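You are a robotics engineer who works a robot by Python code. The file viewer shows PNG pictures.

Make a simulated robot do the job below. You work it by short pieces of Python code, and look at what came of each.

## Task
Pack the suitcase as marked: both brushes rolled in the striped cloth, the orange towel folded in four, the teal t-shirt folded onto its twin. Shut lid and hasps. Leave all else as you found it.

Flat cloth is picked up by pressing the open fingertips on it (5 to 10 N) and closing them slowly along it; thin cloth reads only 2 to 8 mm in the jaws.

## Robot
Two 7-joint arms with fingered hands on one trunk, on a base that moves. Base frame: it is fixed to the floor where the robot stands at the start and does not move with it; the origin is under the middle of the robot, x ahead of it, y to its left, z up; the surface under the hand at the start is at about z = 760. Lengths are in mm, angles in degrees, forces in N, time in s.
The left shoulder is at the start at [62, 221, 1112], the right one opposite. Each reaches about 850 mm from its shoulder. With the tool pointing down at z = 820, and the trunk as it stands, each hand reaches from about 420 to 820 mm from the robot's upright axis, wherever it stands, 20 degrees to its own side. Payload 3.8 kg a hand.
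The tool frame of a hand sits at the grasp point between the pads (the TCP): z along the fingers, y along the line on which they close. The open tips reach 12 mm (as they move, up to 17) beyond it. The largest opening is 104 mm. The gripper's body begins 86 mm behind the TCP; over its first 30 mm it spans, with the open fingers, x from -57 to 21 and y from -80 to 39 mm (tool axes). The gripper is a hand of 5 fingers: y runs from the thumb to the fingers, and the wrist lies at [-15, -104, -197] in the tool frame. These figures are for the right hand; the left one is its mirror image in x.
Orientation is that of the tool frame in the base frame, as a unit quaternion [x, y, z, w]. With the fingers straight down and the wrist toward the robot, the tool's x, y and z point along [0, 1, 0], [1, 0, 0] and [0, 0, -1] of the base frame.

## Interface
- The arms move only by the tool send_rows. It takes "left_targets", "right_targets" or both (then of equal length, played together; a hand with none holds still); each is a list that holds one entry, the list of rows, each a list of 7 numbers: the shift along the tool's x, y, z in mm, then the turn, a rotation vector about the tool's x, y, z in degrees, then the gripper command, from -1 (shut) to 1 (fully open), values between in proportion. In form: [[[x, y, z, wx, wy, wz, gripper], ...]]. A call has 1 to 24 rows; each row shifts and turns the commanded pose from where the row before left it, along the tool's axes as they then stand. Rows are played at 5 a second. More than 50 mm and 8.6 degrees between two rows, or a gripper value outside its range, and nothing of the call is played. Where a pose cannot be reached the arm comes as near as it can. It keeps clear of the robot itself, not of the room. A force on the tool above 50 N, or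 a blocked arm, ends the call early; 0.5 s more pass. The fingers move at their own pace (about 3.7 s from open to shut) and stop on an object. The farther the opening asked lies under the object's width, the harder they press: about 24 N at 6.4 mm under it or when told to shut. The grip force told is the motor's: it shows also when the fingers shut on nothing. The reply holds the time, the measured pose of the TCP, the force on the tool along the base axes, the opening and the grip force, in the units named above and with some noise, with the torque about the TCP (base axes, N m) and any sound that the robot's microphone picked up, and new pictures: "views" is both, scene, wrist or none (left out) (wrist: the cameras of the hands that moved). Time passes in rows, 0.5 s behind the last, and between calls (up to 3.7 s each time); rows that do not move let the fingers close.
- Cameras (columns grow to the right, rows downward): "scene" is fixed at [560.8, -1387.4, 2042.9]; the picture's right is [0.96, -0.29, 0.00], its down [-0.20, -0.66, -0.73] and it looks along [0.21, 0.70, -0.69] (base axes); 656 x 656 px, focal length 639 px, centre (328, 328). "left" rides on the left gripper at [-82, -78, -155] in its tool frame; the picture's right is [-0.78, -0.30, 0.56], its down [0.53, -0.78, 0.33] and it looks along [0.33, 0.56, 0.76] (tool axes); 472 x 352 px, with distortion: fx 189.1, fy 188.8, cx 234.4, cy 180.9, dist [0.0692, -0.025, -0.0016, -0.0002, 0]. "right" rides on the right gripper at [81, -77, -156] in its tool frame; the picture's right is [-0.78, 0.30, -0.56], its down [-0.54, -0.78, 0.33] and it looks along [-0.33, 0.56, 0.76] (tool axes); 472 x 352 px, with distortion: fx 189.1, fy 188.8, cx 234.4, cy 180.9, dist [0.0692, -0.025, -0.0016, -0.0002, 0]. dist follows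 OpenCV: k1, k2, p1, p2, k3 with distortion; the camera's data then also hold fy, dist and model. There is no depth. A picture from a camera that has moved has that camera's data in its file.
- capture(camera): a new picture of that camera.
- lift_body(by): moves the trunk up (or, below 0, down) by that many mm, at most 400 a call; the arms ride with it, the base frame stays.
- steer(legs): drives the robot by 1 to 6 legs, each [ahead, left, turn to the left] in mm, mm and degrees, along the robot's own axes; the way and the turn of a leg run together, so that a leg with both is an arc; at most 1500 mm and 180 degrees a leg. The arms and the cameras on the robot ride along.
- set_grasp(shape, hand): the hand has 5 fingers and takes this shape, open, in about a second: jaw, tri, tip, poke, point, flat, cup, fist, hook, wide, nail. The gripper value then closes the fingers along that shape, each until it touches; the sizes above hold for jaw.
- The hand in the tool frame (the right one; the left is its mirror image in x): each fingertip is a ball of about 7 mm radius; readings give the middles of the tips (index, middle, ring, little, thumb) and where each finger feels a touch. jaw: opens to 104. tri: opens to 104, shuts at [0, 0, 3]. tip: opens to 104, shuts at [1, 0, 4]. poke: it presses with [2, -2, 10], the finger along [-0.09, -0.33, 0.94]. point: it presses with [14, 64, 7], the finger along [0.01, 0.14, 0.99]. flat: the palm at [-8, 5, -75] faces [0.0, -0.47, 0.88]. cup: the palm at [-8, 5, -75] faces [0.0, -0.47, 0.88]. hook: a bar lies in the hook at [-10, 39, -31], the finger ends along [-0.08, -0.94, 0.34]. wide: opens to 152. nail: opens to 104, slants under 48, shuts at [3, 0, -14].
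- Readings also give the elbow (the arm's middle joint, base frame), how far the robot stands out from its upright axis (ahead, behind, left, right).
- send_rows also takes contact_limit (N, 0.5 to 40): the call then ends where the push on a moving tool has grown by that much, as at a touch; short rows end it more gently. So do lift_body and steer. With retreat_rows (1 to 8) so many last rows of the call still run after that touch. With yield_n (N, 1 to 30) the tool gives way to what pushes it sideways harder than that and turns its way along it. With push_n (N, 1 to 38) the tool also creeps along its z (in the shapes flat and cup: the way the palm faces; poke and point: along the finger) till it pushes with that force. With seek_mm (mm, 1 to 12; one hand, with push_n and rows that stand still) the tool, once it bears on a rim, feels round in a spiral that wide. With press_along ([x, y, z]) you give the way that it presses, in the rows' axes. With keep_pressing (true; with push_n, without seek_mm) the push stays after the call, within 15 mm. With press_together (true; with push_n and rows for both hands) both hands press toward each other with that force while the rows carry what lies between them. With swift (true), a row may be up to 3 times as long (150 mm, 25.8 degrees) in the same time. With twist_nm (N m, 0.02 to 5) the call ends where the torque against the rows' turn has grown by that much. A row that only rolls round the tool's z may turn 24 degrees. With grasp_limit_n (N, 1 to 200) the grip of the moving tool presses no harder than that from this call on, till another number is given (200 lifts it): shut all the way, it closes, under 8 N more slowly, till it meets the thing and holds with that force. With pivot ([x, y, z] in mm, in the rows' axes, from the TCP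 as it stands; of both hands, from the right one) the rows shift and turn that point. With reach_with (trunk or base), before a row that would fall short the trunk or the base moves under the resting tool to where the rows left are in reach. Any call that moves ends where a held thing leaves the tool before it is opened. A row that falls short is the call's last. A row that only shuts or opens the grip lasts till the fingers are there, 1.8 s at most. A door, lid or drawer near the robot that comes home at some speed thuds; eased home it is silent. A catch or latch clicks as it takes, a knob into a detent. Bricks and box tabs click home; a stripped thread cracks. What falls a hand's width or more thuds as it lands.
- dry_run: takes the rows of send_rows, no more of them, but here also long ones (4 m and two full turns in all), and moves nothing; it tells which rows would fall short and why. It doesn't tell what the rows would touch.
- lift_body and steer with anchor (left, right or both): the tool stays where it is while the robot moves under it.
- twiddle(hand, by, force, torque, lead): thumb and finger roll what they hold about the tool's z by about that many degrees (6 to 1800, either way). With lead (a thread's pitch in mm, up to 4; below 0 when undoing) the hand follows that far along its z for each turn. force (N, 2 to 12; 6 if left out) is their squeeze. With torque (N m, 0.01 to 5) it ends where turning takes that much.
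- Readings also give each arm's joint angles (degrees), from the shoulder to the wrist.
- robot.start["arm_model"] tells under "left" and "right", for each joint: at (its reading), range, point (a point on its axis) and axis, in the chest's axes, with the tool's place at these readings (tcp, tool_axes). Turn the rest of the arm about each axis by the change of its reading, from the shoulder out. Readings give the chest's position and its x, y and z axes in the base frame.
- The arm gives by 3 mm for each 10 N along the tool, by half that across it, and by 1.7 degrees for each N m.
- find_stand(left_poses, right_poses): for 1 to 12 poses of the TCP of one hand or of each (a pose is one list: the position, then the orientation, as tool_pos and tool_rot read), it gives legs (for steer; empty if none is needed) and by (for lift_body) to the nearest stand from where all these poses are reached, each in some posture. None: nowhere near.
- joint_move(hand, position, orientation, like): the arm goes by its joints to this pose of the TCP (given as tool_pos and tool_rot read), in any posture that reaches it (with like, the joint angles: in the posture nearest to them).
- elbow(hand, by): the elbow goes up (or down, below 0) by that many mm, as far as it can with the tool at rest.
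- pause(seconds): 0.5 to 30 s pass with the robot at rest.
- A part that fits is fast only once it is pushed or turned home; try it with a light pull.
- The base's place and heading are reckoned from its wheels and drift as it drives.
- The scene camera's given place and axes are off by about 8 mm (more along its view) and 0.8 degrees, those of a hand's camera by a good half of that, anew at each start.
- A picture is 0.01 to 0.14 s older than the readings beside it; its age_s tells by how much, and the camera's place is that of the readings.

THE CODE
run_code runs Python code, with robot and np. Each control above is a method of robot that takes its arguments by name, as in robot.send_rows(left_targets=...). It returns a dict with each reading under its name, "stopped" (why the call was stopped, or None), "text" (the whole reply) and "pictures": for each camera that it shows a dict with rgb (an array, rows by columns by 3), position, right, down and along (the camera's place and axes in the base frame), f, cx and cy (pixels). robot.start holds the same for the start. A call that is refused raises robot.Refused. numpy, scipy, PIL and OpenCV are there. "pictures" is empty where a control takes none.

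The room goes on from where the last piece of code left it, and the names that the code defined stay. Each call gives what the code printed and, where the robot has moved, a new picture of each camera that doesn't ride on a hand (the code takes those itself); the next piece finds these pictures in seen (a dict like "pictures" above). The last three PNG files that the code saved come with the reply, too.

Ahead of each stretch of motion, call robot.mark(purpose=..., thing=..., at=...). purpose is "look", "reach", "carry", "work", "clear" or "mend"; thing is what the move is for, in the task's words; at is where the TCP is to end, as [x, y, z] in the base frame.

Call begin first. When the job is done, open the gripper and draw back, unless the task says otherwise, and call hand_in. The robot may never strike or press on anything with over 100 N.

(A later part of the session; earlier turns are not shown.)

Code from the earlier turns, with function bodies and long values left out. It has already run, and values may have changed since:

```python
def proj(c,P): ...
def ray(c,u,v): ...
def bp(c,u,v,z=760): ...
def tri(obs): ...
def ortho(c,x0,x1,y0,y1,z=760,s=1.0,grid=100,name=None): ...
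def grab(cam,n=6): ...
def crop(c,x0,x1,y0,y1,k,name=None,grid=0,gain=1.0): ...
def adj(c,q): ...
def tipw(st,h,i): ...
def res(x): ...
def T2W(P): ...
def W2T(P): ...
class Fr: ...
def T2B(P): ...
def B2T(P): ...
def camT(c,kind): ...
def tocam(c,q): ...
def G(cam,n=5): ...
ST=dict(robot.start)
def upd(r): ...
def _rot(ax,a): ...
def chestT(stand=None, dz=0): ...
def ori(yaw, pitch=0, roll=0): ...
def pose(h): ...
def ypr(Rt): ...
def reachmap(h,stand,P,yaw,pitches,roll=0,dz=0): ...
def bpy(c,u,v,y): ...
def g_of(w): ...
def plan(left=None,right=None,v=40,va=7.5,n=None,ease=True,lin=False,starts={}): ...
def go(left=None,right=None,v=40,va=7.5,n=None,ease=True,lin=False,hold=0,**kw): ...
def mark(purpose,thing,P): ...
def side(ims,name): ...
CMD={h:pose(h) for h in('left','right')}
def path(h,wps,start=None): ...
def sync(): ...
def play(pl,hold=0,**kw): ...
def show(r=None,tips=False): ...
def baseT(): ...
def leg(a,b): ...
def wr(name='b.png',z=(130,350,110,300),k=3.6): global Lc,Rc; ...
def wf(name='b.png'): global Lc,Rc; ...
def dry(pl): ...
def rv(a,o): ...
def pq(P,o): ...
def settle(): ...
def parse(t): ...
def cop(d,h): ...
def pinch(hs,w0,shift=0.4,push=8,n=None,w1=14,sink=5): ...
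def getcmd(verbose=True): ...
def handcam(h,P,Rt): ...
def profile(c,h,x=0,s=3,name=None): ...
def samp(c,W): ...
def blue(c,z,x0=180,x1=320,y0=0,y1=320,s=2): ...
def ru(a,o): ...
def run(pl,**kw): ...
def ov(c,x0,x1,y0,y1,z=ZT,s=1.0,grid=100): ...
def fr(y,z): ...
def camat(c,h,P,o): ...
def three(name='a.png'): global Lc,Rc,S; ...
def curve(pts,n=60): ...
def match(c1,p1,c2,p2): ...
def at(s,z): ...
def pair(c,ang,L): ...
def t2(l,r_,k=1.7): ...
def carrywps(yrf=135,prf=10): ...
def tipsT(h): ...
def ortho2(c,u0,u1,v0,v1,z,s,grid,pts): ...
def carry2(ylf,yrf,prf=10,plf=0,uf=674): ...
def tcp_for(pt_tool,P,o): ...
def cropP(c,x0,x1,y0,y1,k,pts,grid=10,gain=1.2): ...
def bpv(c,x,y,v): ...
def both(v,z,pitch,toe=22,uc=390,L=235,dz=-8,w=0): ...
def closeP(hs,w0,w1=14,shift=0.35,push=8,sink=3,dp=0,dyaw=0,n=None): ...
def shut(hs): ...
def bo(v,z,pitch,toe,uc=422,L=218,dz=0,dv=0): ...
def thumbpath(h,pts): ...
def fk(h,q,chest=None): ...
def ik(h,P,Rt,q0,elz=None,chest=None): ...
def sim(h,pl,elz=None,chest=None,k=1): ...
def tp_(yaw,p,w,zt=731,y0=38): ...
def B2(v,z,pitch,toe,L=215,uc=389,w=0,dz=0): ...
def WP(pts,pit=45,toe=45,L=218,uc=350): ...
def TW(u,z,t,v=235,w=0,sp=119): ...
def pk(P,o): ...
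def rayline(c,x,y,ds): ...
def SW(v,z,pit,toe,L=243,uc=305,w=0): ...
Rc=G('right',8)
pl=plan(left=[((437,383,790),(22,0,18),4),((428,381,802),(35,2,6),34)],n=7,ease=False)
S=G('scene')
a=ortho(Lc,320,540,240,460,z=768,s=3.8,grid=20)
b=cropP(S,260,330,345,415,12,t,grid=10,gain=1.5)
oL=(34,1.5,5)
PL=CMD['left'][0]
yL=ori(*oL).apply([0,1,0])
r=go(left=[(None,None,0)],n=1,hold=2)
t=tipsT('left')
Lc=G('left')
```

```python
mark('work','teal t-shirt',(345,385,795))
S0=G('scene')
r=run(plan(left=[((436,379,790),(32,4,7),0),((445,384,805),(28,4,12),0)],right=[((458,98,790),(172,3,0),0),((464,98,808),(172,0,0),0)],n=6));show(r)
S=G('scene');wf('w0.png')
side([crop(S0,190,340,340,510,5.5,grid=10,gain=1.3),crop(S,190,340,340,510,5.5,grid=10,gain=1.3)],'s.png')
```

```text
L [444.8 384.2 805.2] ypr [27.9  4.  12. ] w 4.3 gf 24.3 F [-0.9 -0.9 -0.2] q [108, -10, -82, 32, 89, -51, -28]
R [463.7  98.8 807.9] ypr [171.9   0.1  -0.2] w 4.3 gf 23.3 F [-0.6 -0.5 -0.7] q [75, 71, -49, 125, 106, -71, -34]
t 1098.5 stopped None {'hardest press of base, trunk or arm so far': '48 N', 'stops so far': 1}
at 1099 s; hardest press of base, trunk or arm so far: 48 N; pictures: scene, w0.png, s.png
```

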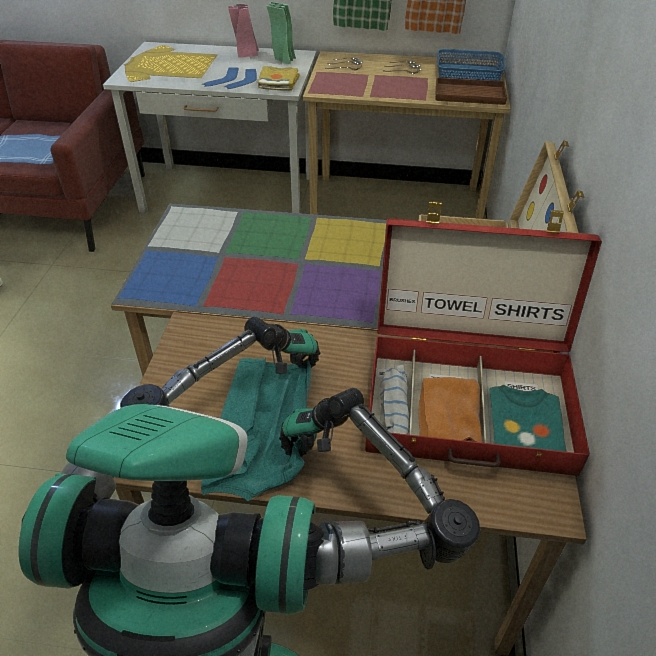

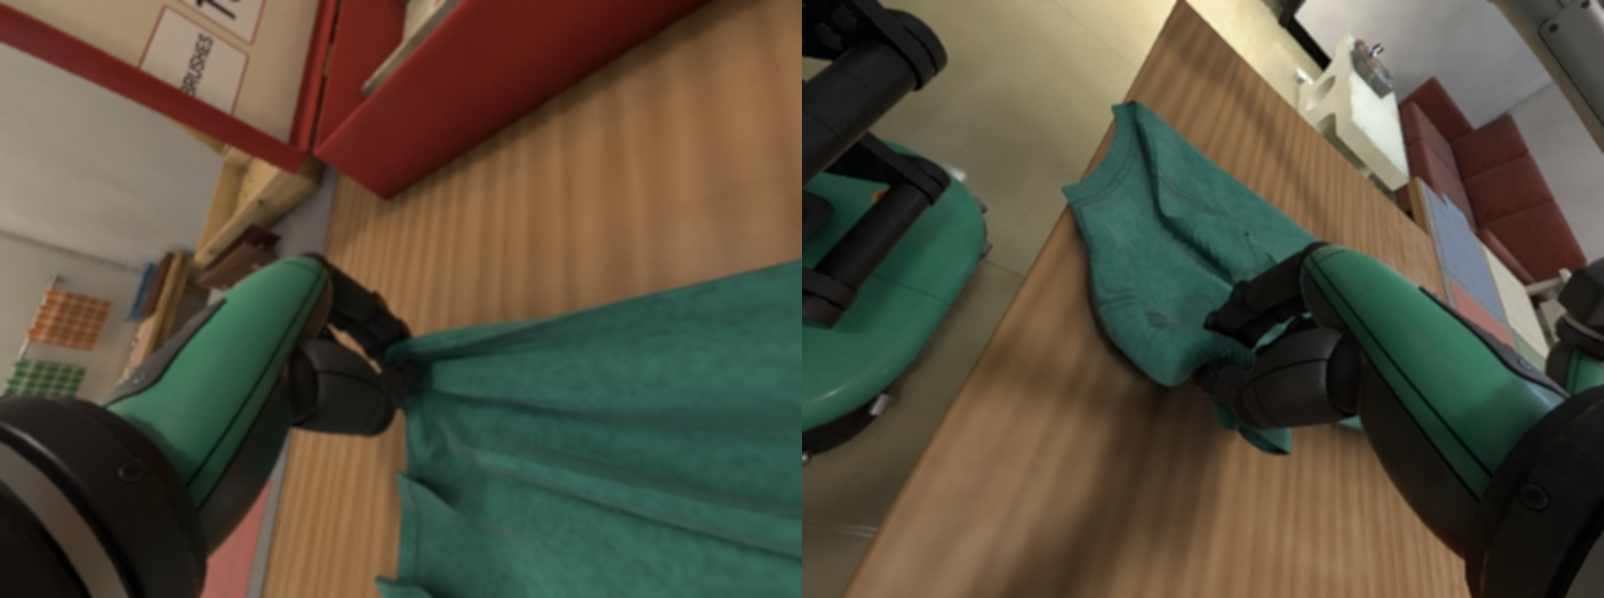

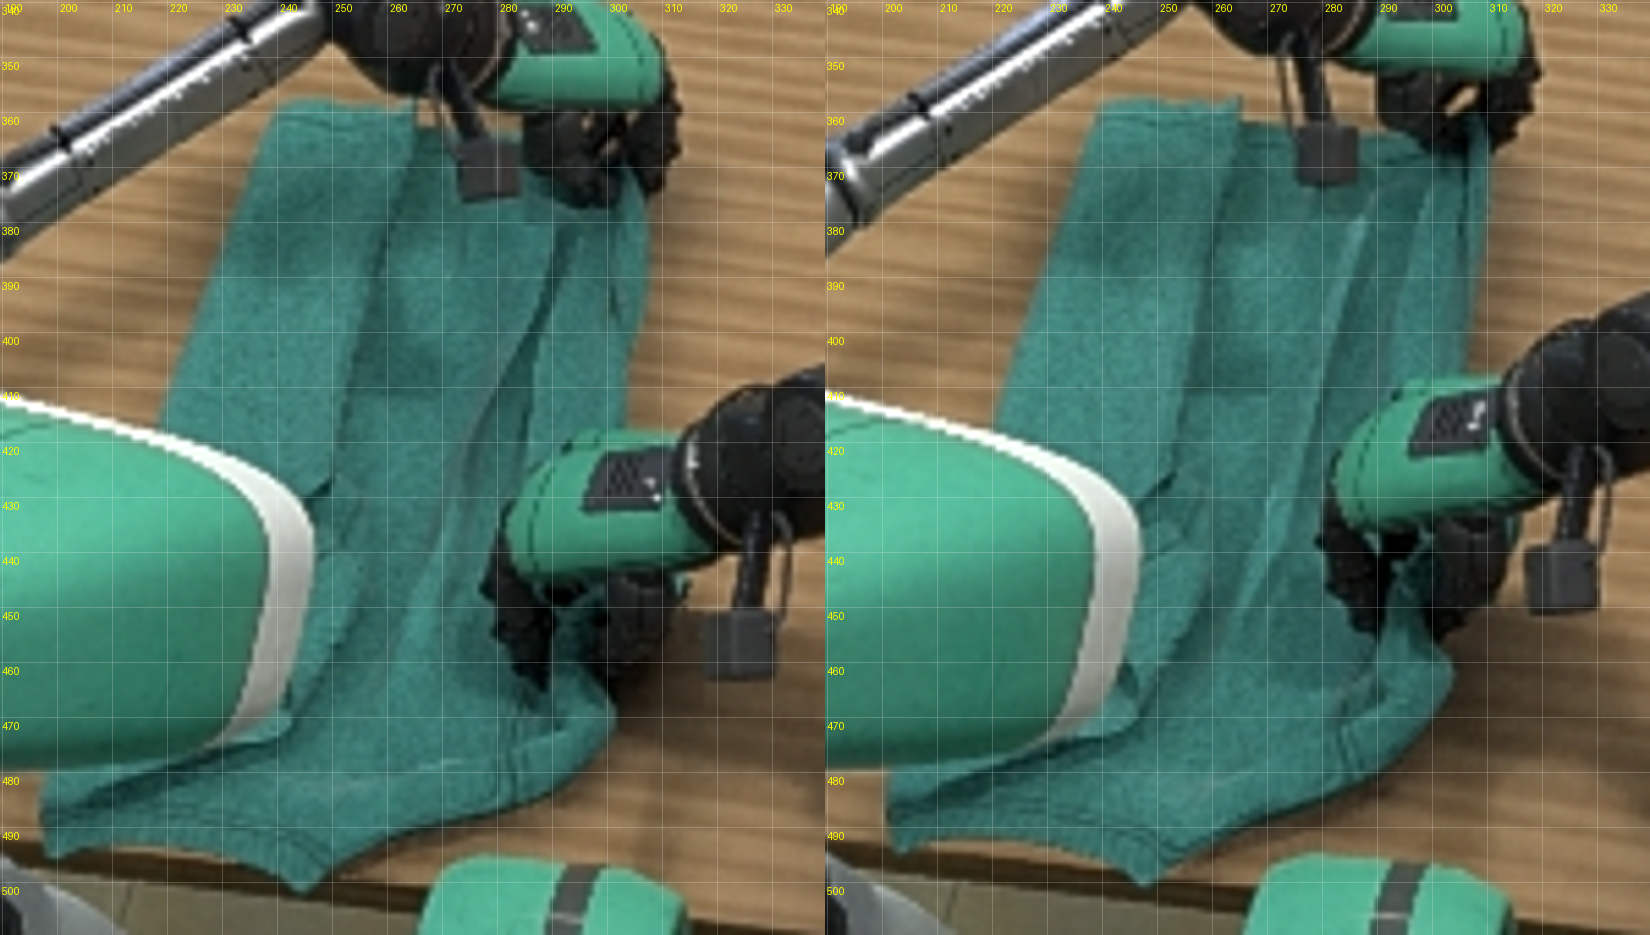

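```python
L=[((430,386,818),(24,8,14),0),((408,387,820),(20,13,16),0),((388,387,810),(17,18,17),0),((374,387,797),(15,22,18),0)]
Rr=[((438,97,838),(172,-5,0),0),((403,96,846),(173,-10,0),0),((370,95,834),(174,-15,0),0),((348,95,816),(175,-20,0),0)]
pl=plan(left=L,right=Rr,n=12);sim('right',pl,k=4)
r=run(pl);show(r)
S=G('scene');wf('w0.png')
side([crop(S,190,340,340,510,5.5,grid=10,gain=1.3),ortho(Rc,200,560,-40,440,z=772,s=1.9,grid=20)],'s.png')
```

```text
0 [77, 70, -49, 125, 105, -73, -32] 0.0 [ 792. -125.  936.]
4 [87, 57, -52, 123, 99, -84, -19] 0.0 [758. -67. 933.]
8 [93, 44, -60, 120, 92, -90, -11] 0.0 [709. -16. 932.]
11 [95, 36, -65, 116, 88, -92, -8] 0.0 [675.   7. 931.]
L [373.5 387.9 797.1] ypr [15.3 22.2 18.2] w 4.3 gf 24.1 F [-1.1 -1.5  0.3] q [94, 14, -68, 56, 102, -43, -61]
R [348.2  95.  816.2] ypr [175.  -19.8   0.1] w 3.7 gf 24.7 F [-0.3  0.2 -0.4] q [94, 36, -64, 116, 88, -93, -8]
t 1101.7 stopped None {'hardest press of base, trunk or arm so far': '48 N', 'stops so far': 1}
at 1102 s; hardest press of base, trunk or arm so far: 48 N; pictures: scene, w0.png, s.png
```

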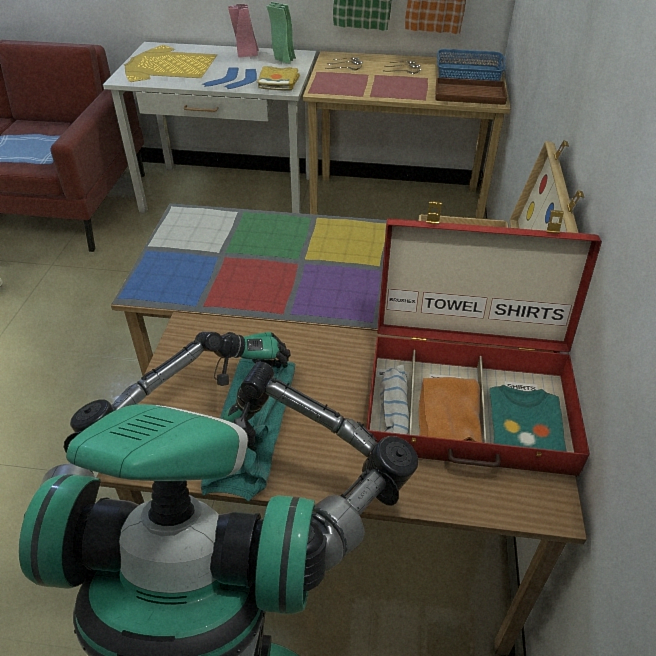

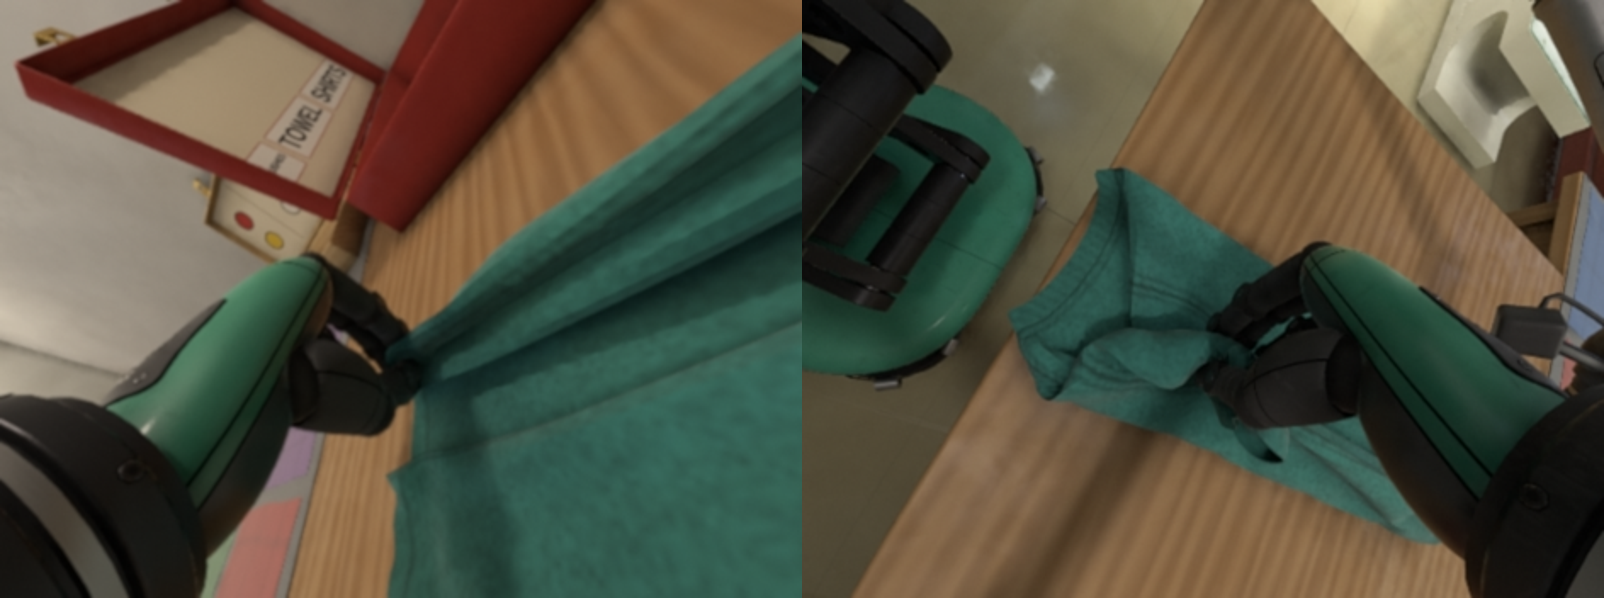

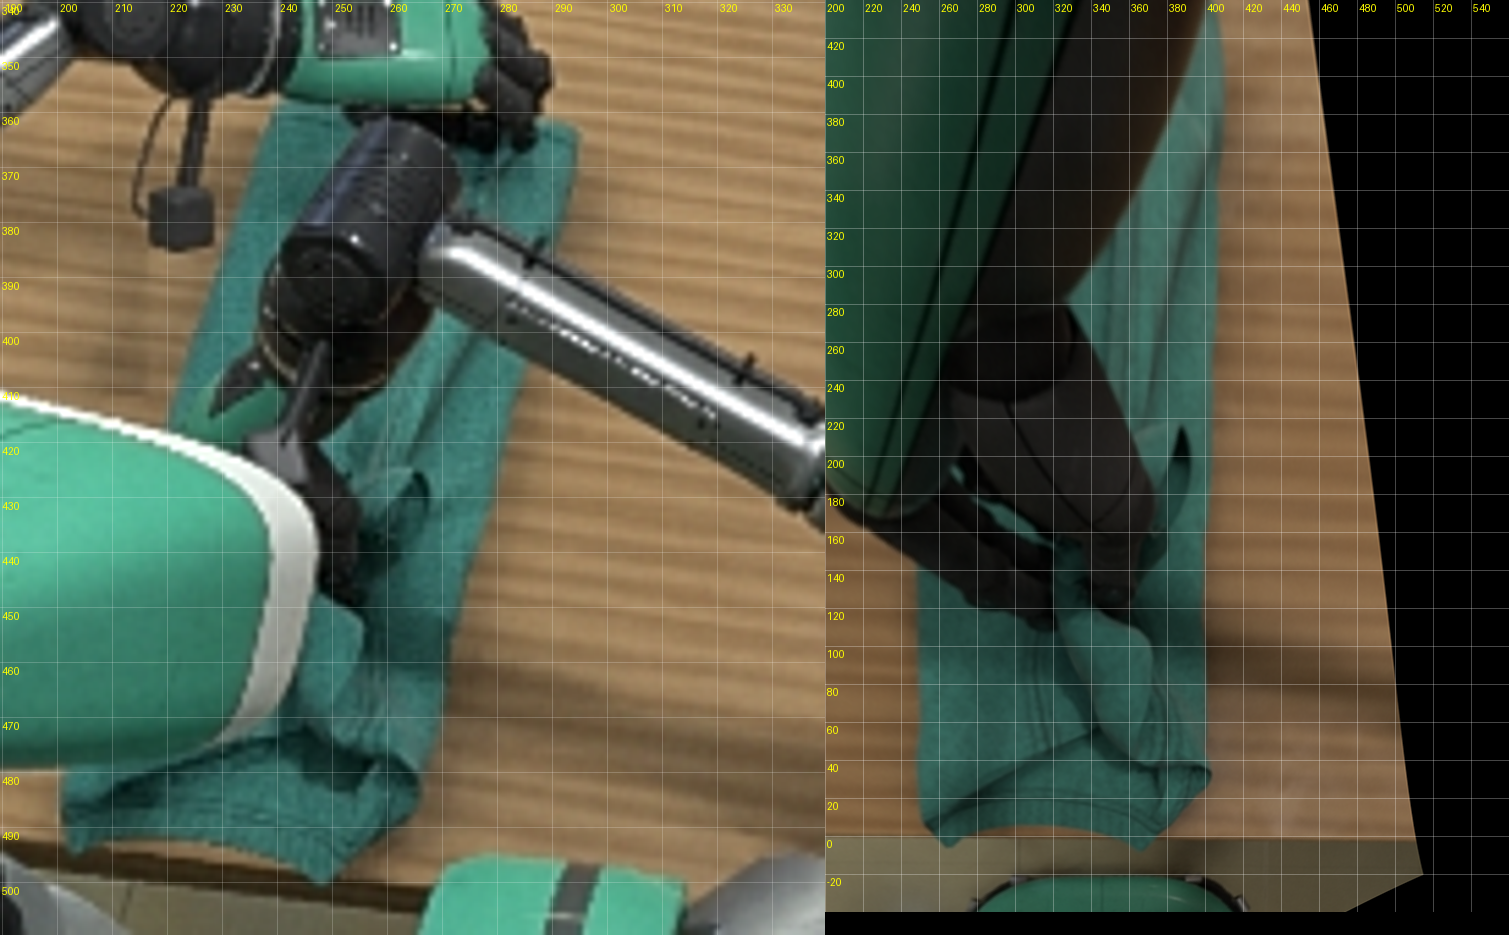

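```python
mark('clear','teal t-shirt',(300,387,850))
L=[((366,387,791),(15,20,18),0),((346,387,790),(15,14,18),14),((321,387,792),(15,8,18),28)]
Rr=[((345,95,809),(175,-16,0),0),((331,95,808),(175,-6,0),16),((316,95,814),(175,3,0),34)]
r=run(plan(left=L[:1],right=Rr[:1],n=2,ease=False))
r=run(plan(left=L[1:],right=Rr[1:],n=8,ease=False));show(r)
r=run(plan(left=[((300,380,855),(20,4,18),32)],right=[((320,100,880),(170,3,0),40)],n=4));show(r)
S=G('scene');wf('w0.png')
side([crop(S,190,340,340,510,5.5,grid=10,gain=1.3),ortho(Rc,200,560,-40,440,z=772,s=1.9,grid=20)],'s.png')
```

```text
L [320.1 387.1 791.7] ypr [15.1  8.2 18.1] w 25.7 gf 0.1 F [-0.7 -0.9  0. ] q [101, 18, -75, 59, 94, -50, -49]
R [315.8  95.6 814. ] ypr [175.1   3.1   0.1] w 33.5 gf 0.1 F [-0.7 -0.7 -0.6] q [82, 44, -56, 122, 89, -72, -15]
t 1104.8 stopped None {'hardest press of base, trunk or arm so far': '48 N', 'stops so far': 1}
L [299.2 380.1 855.3] ypr [20.1  4.1 17.8] w 30.1 gf 0.1 F [-0.8 -0.6 -0.1] q [109, 20, -78, 64, 91, -56, -36]
R [319.3  99.2 880.1] ypr [170.1   3.1   0. ] w 39.4 gf 0.1 F [-0.8 -0.9 -0.7] q [90, 43, -53, 121, 93, -77, -6]
t 1106.2 stopped None {'hardest press of base, trunk or arm so far': '48 N', 'stops so far': 1}
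at 1106 s; hardest press of base, trunk or arm so far: 48 N; pictures: scene, w0.png, s.png
```

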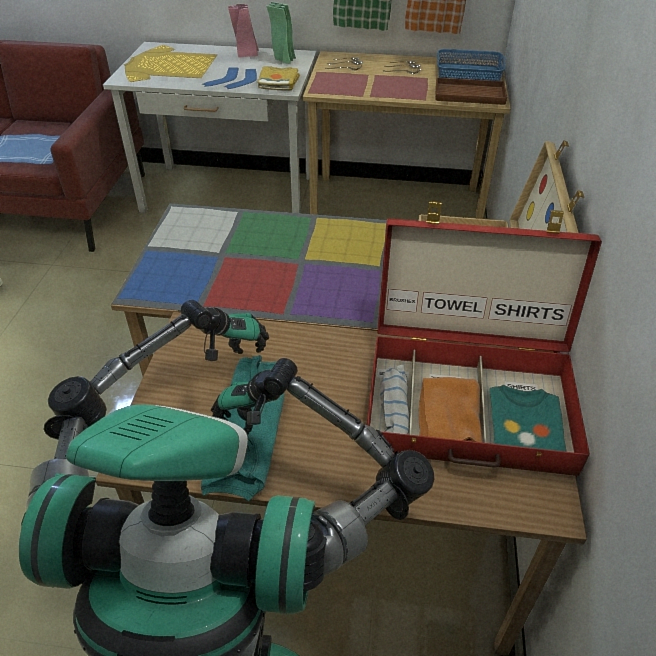

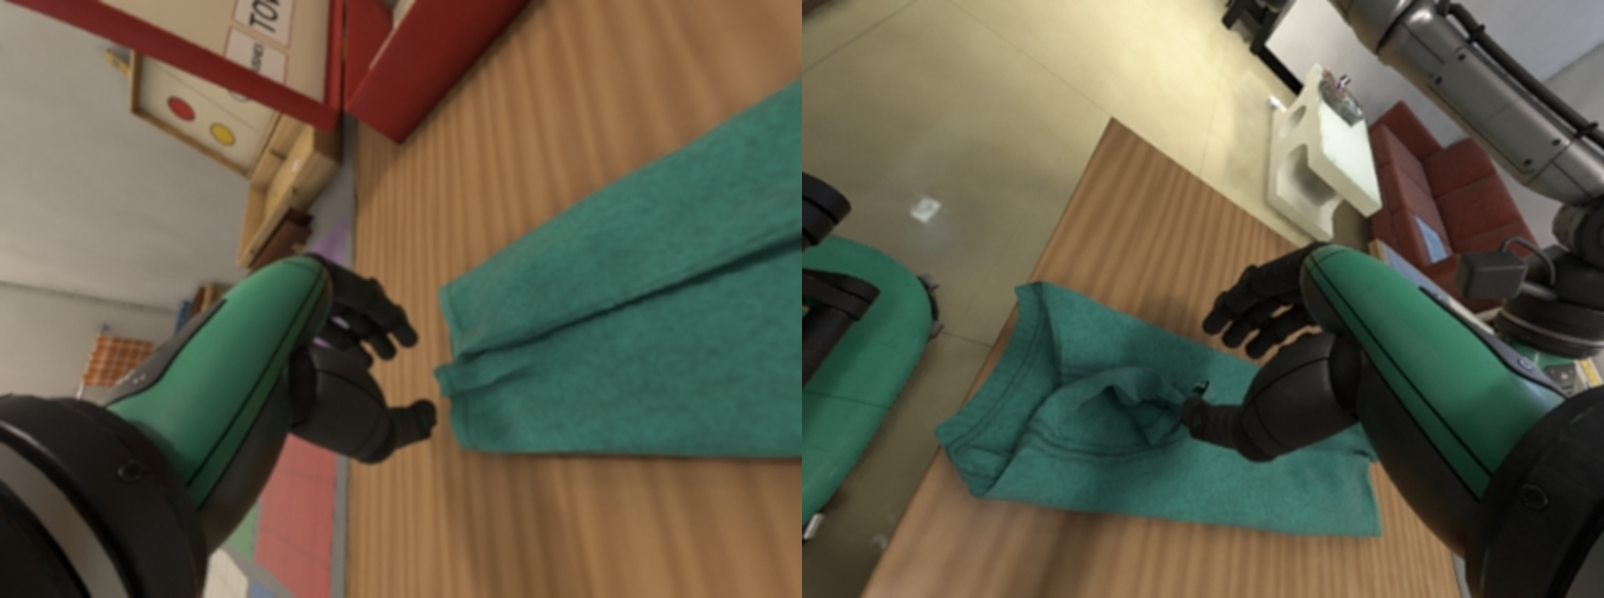

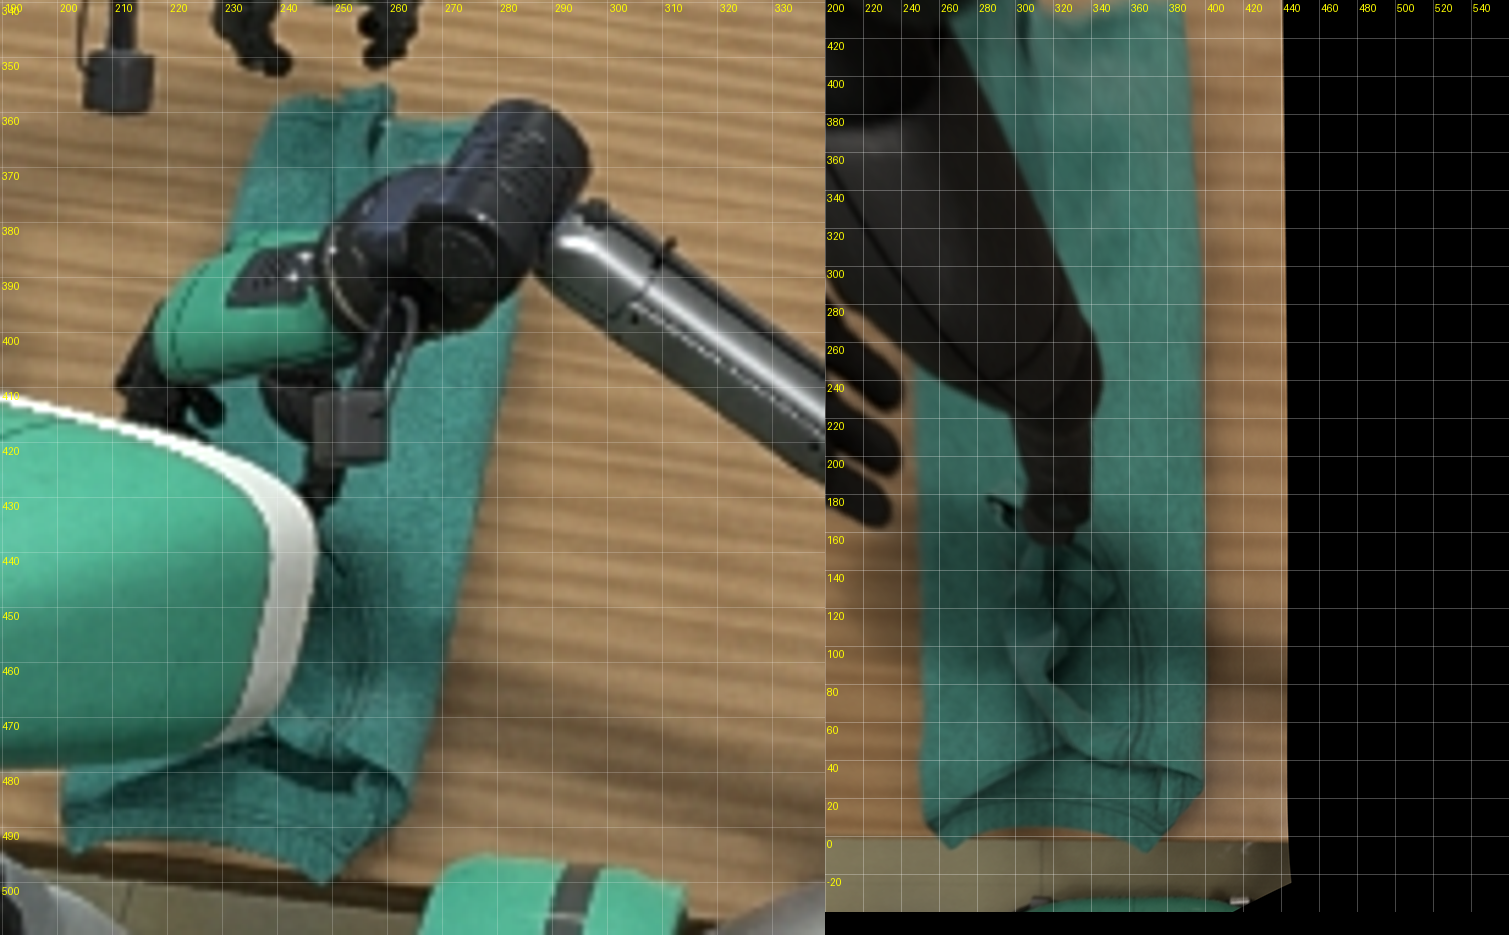

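```python
a=ortho(Lc,220,440,260,460,z=772,s=4,grid=20)
b=crop(Lc,240,400,130,290,5,grid=20,gain=1.4)
side([a,b],'o.png')
for y,rl,sep in [(52,-5,110),(45,-5,110),(60,-8,110),(52,-10,110),(52,-5,120),(65,-12,110)]:
    pl=plan(left=[((327-sep/2,398,850),(y,1,rl),34),((327-sep/2,398,778),(y,1,rl),34)],right=[((327+sep/2+40,392,850),(180-y,1,-rl),34),((327+sep/2,392,778),(180-y,1,-rl),34)])
    print(y,rl,sep,dry(pl)[:400])
```

```text
52 -5 110 every row is in reach
45 -5 110 every row is in reach
60 -8 110 every row is in reach
52 -10 110 every row is in reach
52 -5 120 every row is in reach
65 -12 110 every row is in reach
at 1106 s; hardest press of base, trunk or arm so far: 48 N; pictures: scene, o.png
```

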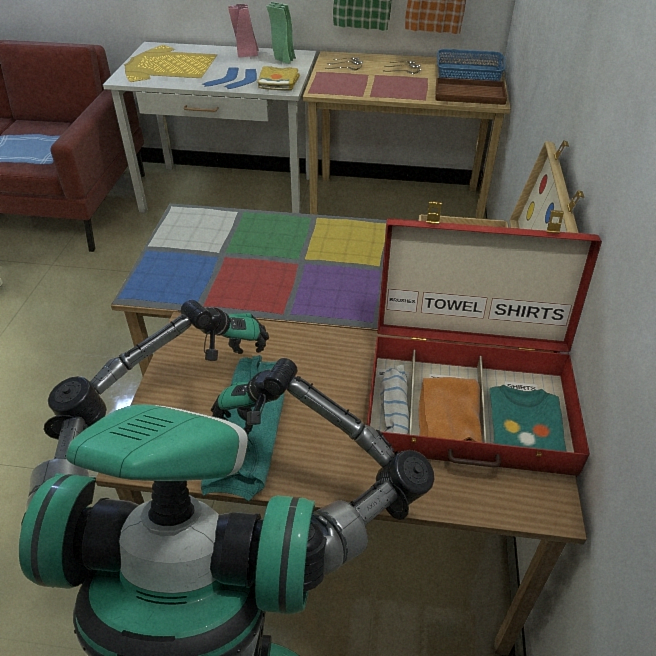

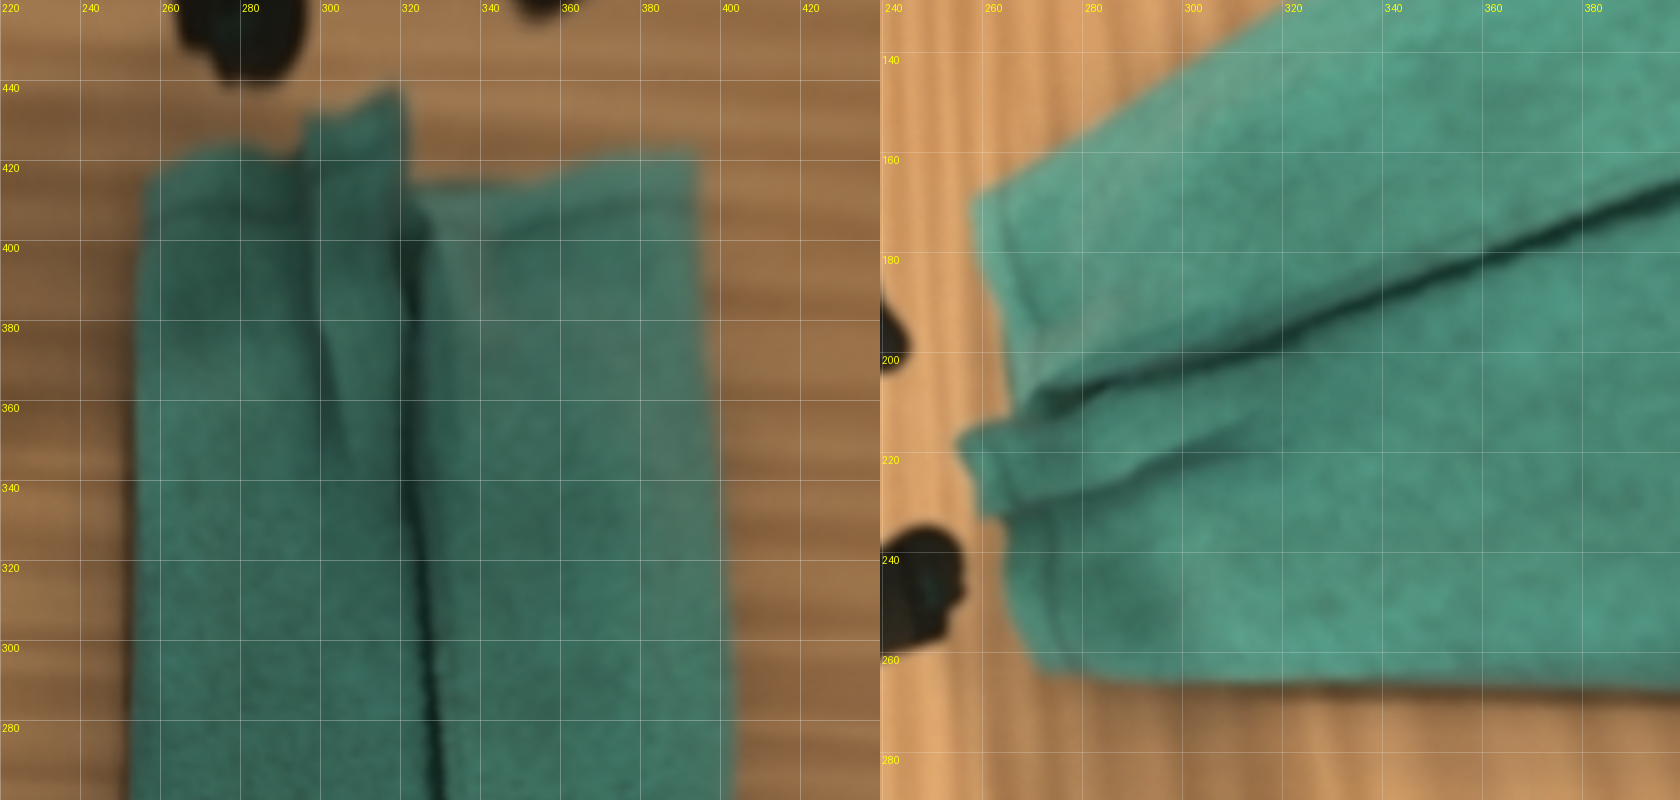

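```python
for y,rl,sep in [(45,-5,100),(45,-5,90),(45,-5,80),(45,-5,60),(45,-5,30),(55,-5,90),(35,-5,90)]:
    pl=plan(left=[((322-sep/2,390,850),(y,1,rl),34),((322-sep/2,390,778),(y,1,rl),34)],right=[((322+sep/2+40,390,850),(180-y,1,-rl),34),((322+sep/2,390,778),(180-y,1,-rl),34)])
    print(y,rl,sep,dry(pl)[:300])
def HH(v,z,pit,y,sep=113,uc=322,w=0,rl=-5): return ((uc-sep/2,v,z),(y,pit,rl),w),((uc+sep/2,v,z),(180-y,pit,-rl),w)
for yend,rle,pe in [(25,-5,0),(15,-5,0),(20,-15,0),(25,-20,0),(10,-10,5)]:
    W=[HH(390,850,1,45,160),HH(390,778,1,45),HH(330,870,1,42),HH(205,930,1,35),HH(90,880,pe,yend,rl=rle),HH(35,820,pe,yend,rl=rle)]
    pl=plan(left=[w[0] for w in W],right=[w[1] for w in W]);print(yend,rle,dry(pl)[:500])
```

```text
45 -5 100 every row is in reach
45 -5 90 every row is in reach
45 -5 80 every row is in reach
45 -5 60 every row is in reach
45 -5 30 every row is in reach
55 -5 90 every row is in reach
35 -5 90 every row is in reach
25 -5 every row is in reach
15 -5 every row is in reach
20 -15 every row is in reach
25 -20 every row is in reach
10 -10 every row is in reach
at 1106 s; hardest press of base, trunk or arm so far: 48 N; pictures: scene
```

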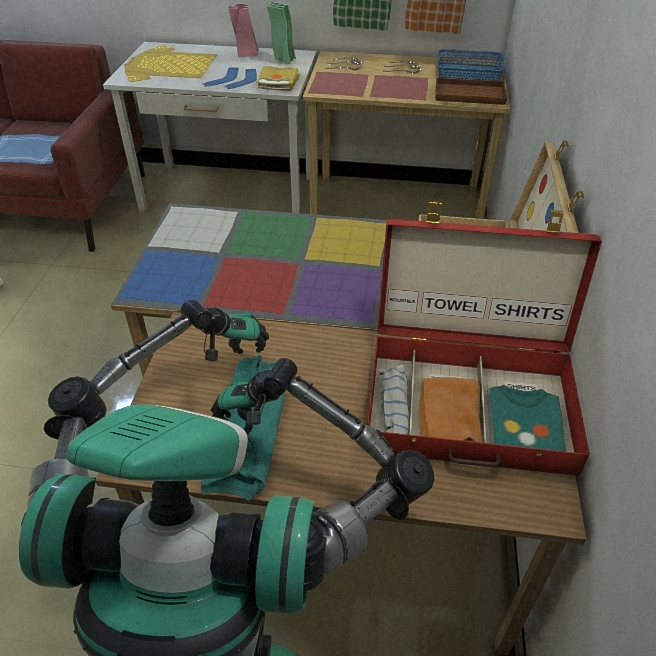

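```python
mark('reach','teal t-shirt',(262,382,776))
pl=plan(left=[((268,381,845),(38,3,3),34),((262,382,803),(45,3,-5),34)],right=[((392,300,865),(145,3,3),36),((384,382,803),(135,3,5),34)],v=38)
sim('right',pl,k=3)
r=run(pl);show(r)
S=G('scene');wf('w0.png')
a=ortho(Lc,200,440,260,460,z=772,s=3.5,grid=20)
b=ortho(Rc,200,440,260,460,z=772,s=3.5,grid=20)
side([a,b],'o.png');print(tipsT('left'),tipsT('right'))
crop(S,190,340,320,510,5,'s.png',grid=10,gain=1.3)
```

```text
0 [90, 44, -52, 119, 93, -77, -7] 0.0 [711. -20. 924.]
3 [91, 43, -53, 101, 91, -77, -12] 0.0 [707. -16. 928.]
6 [95, 35, -56, 81, 85, -74, -12] 0.0 [672.  10. 935.]
9 [95, 25, -59, 61, 80, -66, -15] 0.0 [624.  31. 927.]
L [261.5 382.9 803.6] ypr [44.9  2.9 -5. ] w 31.9 gf 0.0 F [-0.7 -0.6 -0.1] q [105, 22, -79, 57, 94, -57, -13]
R [383.8 381.6 802.1] ypr [135.1   2.9   5.2] w 35.0 gf 0.0 F [-0.9 -0.6 -0.3] q [94, 25, -58, 61, 80, -66, -15]
t 1108.7 stopped None {'hardest press of base, trunk or arm so far': '48 N', 'stops so far': 1}
[[282.9 396.1 801.6]
 [270.9 407.7 800.3]
 [258.4 419.3 803.1]
 [248.5 432.6 812.6]
 [244.6 365.  800.3]] [[361.7 394.8 800.1]
 [374.3 406.2 798.9]
 [385.4 418.5 800.8]
 [396.4 432.1 811.2]
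 [400.7 364.9 797.5]]
at 1109 s; hardest press of base, trunk or arm so far: 48 N; pictures: scene, w0.png, o.png, s.png
```

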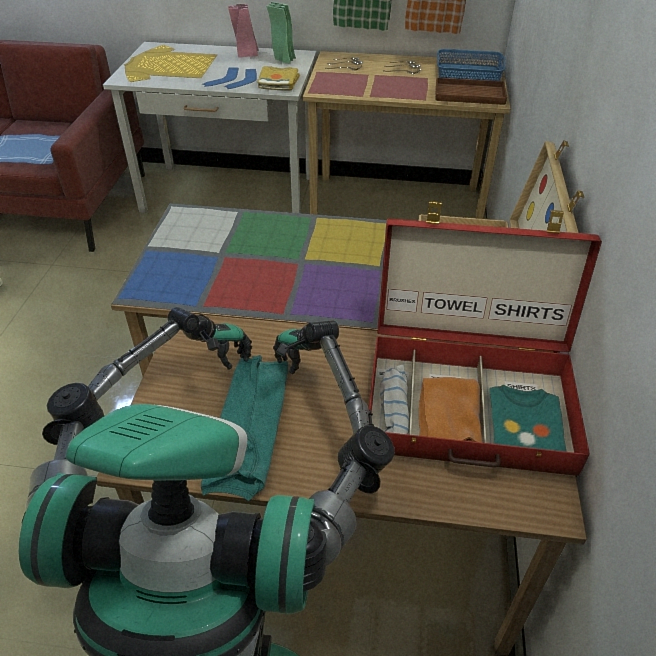

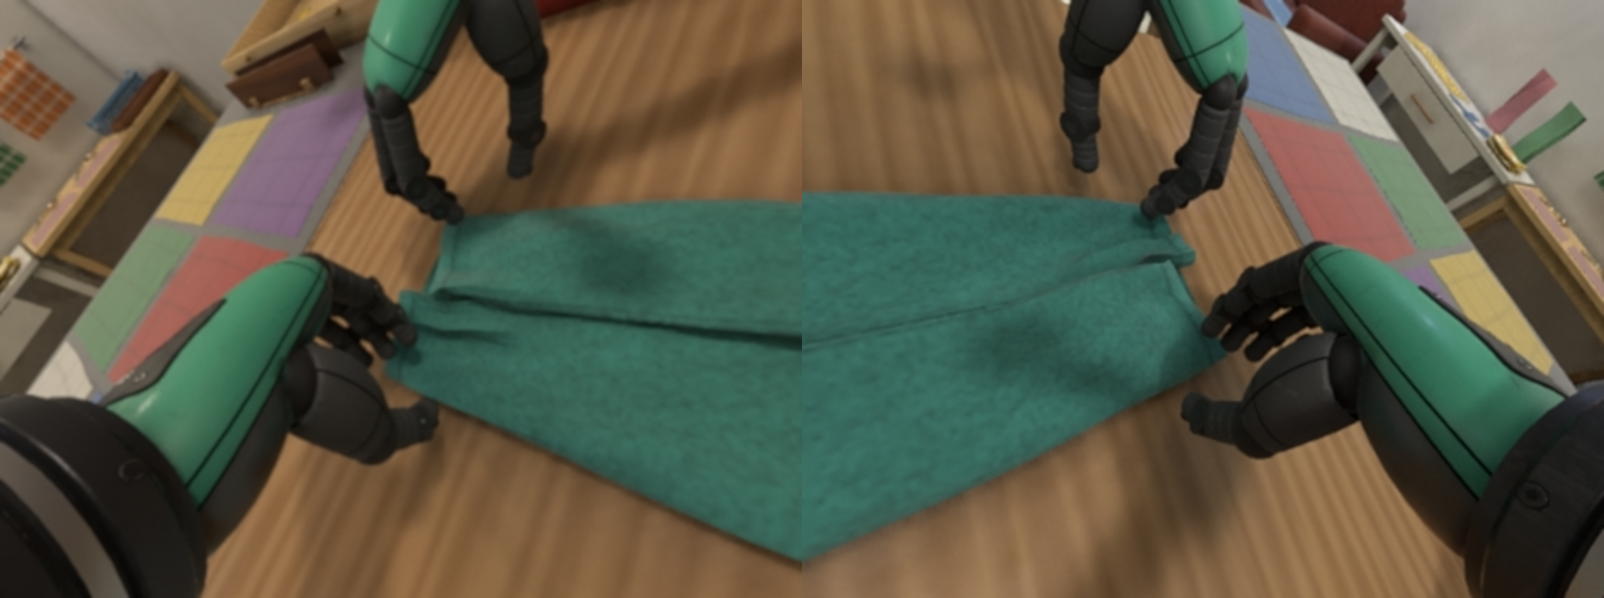

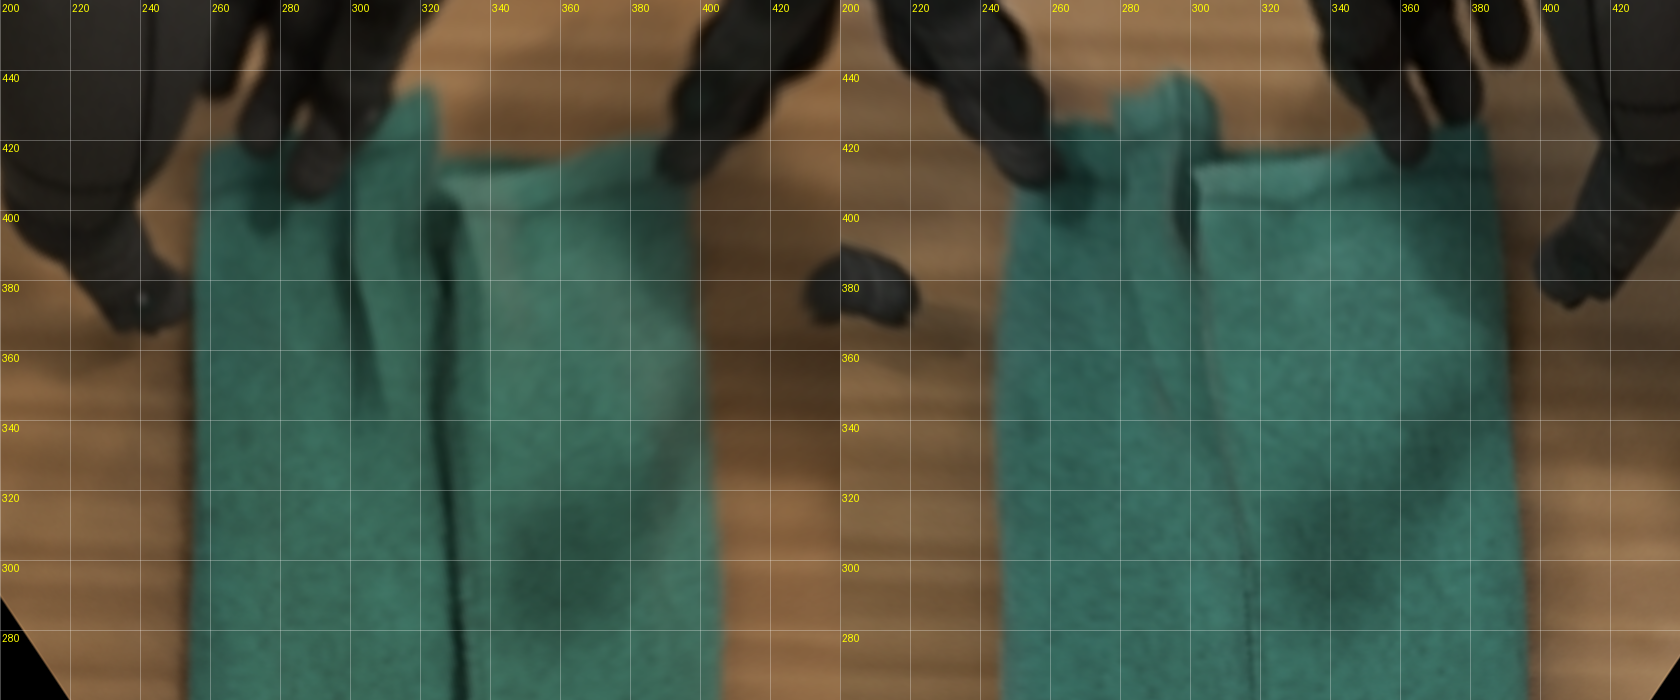

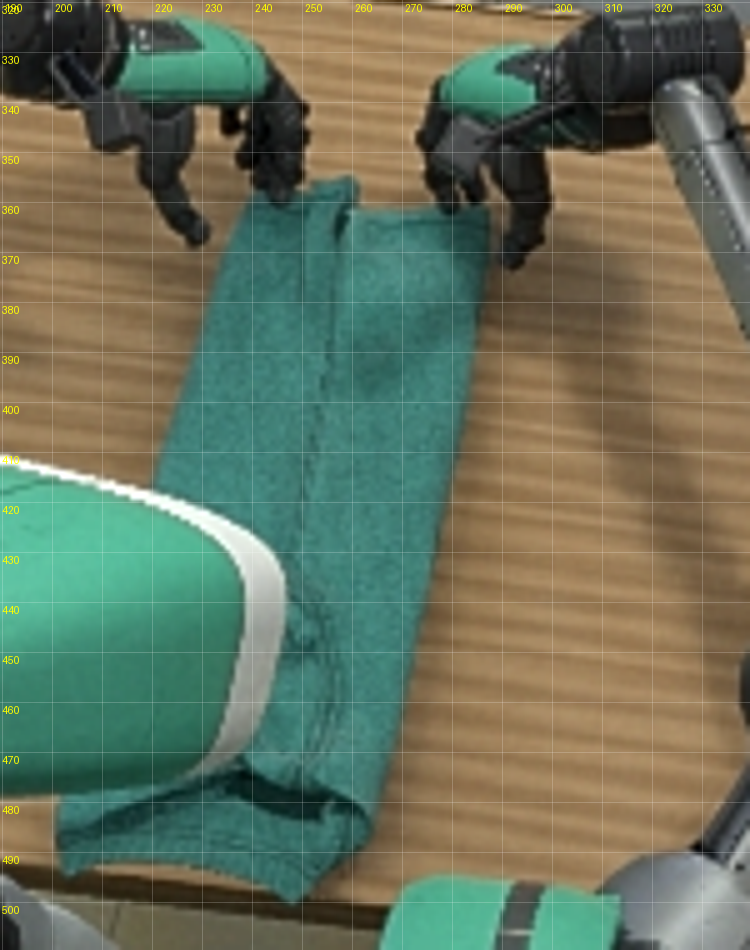

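```python
oL=(45,2.5,-5);oR=(135,1.5,5)
r=run(plan(left=[((263,382,779),oL,34)],right=[((383,382,777),oR,34)],n=4))
r=go(left=[(None,None,34)],right=[(None,None,34)],n=6,push_n=4.5);show(r);print(cop(ST,'left'),cop(ST,'right'))
getcmd()
wf('w0.png');print(tipsT('left'),tipsT('right'))
```

```text
L [263.  382.1 778.1] ypr [44.9  3.1 -5. ] w 32.5 gf 0.1 F [-0.8  0.6  4.6] q [103, 22, -79, 57, 93, -55, -13]
R [381.3 381.7 776.8] ypr [135.1   2.2   5. ] w 33.2 gf 0.1 F [-0.4 -0.4  5.2] q [92, 24, -59, 60, 79, -65, -16]
t 1111.7 stopped None {'left_mean force': [-0.61, 0.47, 3.11], 'right_mean force': [-1.0, -0.24, 3.57], 'hardest press of base, trunk or arm so far': '48 N', 'stops so far': 1}
(array([ 0.6,  0.1, -4.7]), array([ 6.6, 39.4])) (array([ 1. ,  0.2, -5.1]), array([-24.8,  32.2]))
left cmd [262.8 381.7 774.3] [45.   2.5 -5. ] tracked [263.  382.1 778.1] meas [263.  382.1 778.1]
right cmd [382.2 381.1 773.9] [135.    1.5   5. ] tracked [381.3 381.7 776.8] meas [381.3 381.7 776.8]
[[284.4 395.2 776.2]
 [272.4 406.9 774.8]
 [259.9 418.5 777.6]
 [250.  431.7 787.2]
 [246.1 364.2 774.7]] [[360.8 394.9 773.8]
 [371.9 406.2 773.4]
 [383.  418.6 775.3]
 [393.8 432.2 785.7]
 [398.3 365.  772.5]]
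at 1112 s; hardest press of base, trunk or arm so far: 48 N; pictures: scene, w0.png
```

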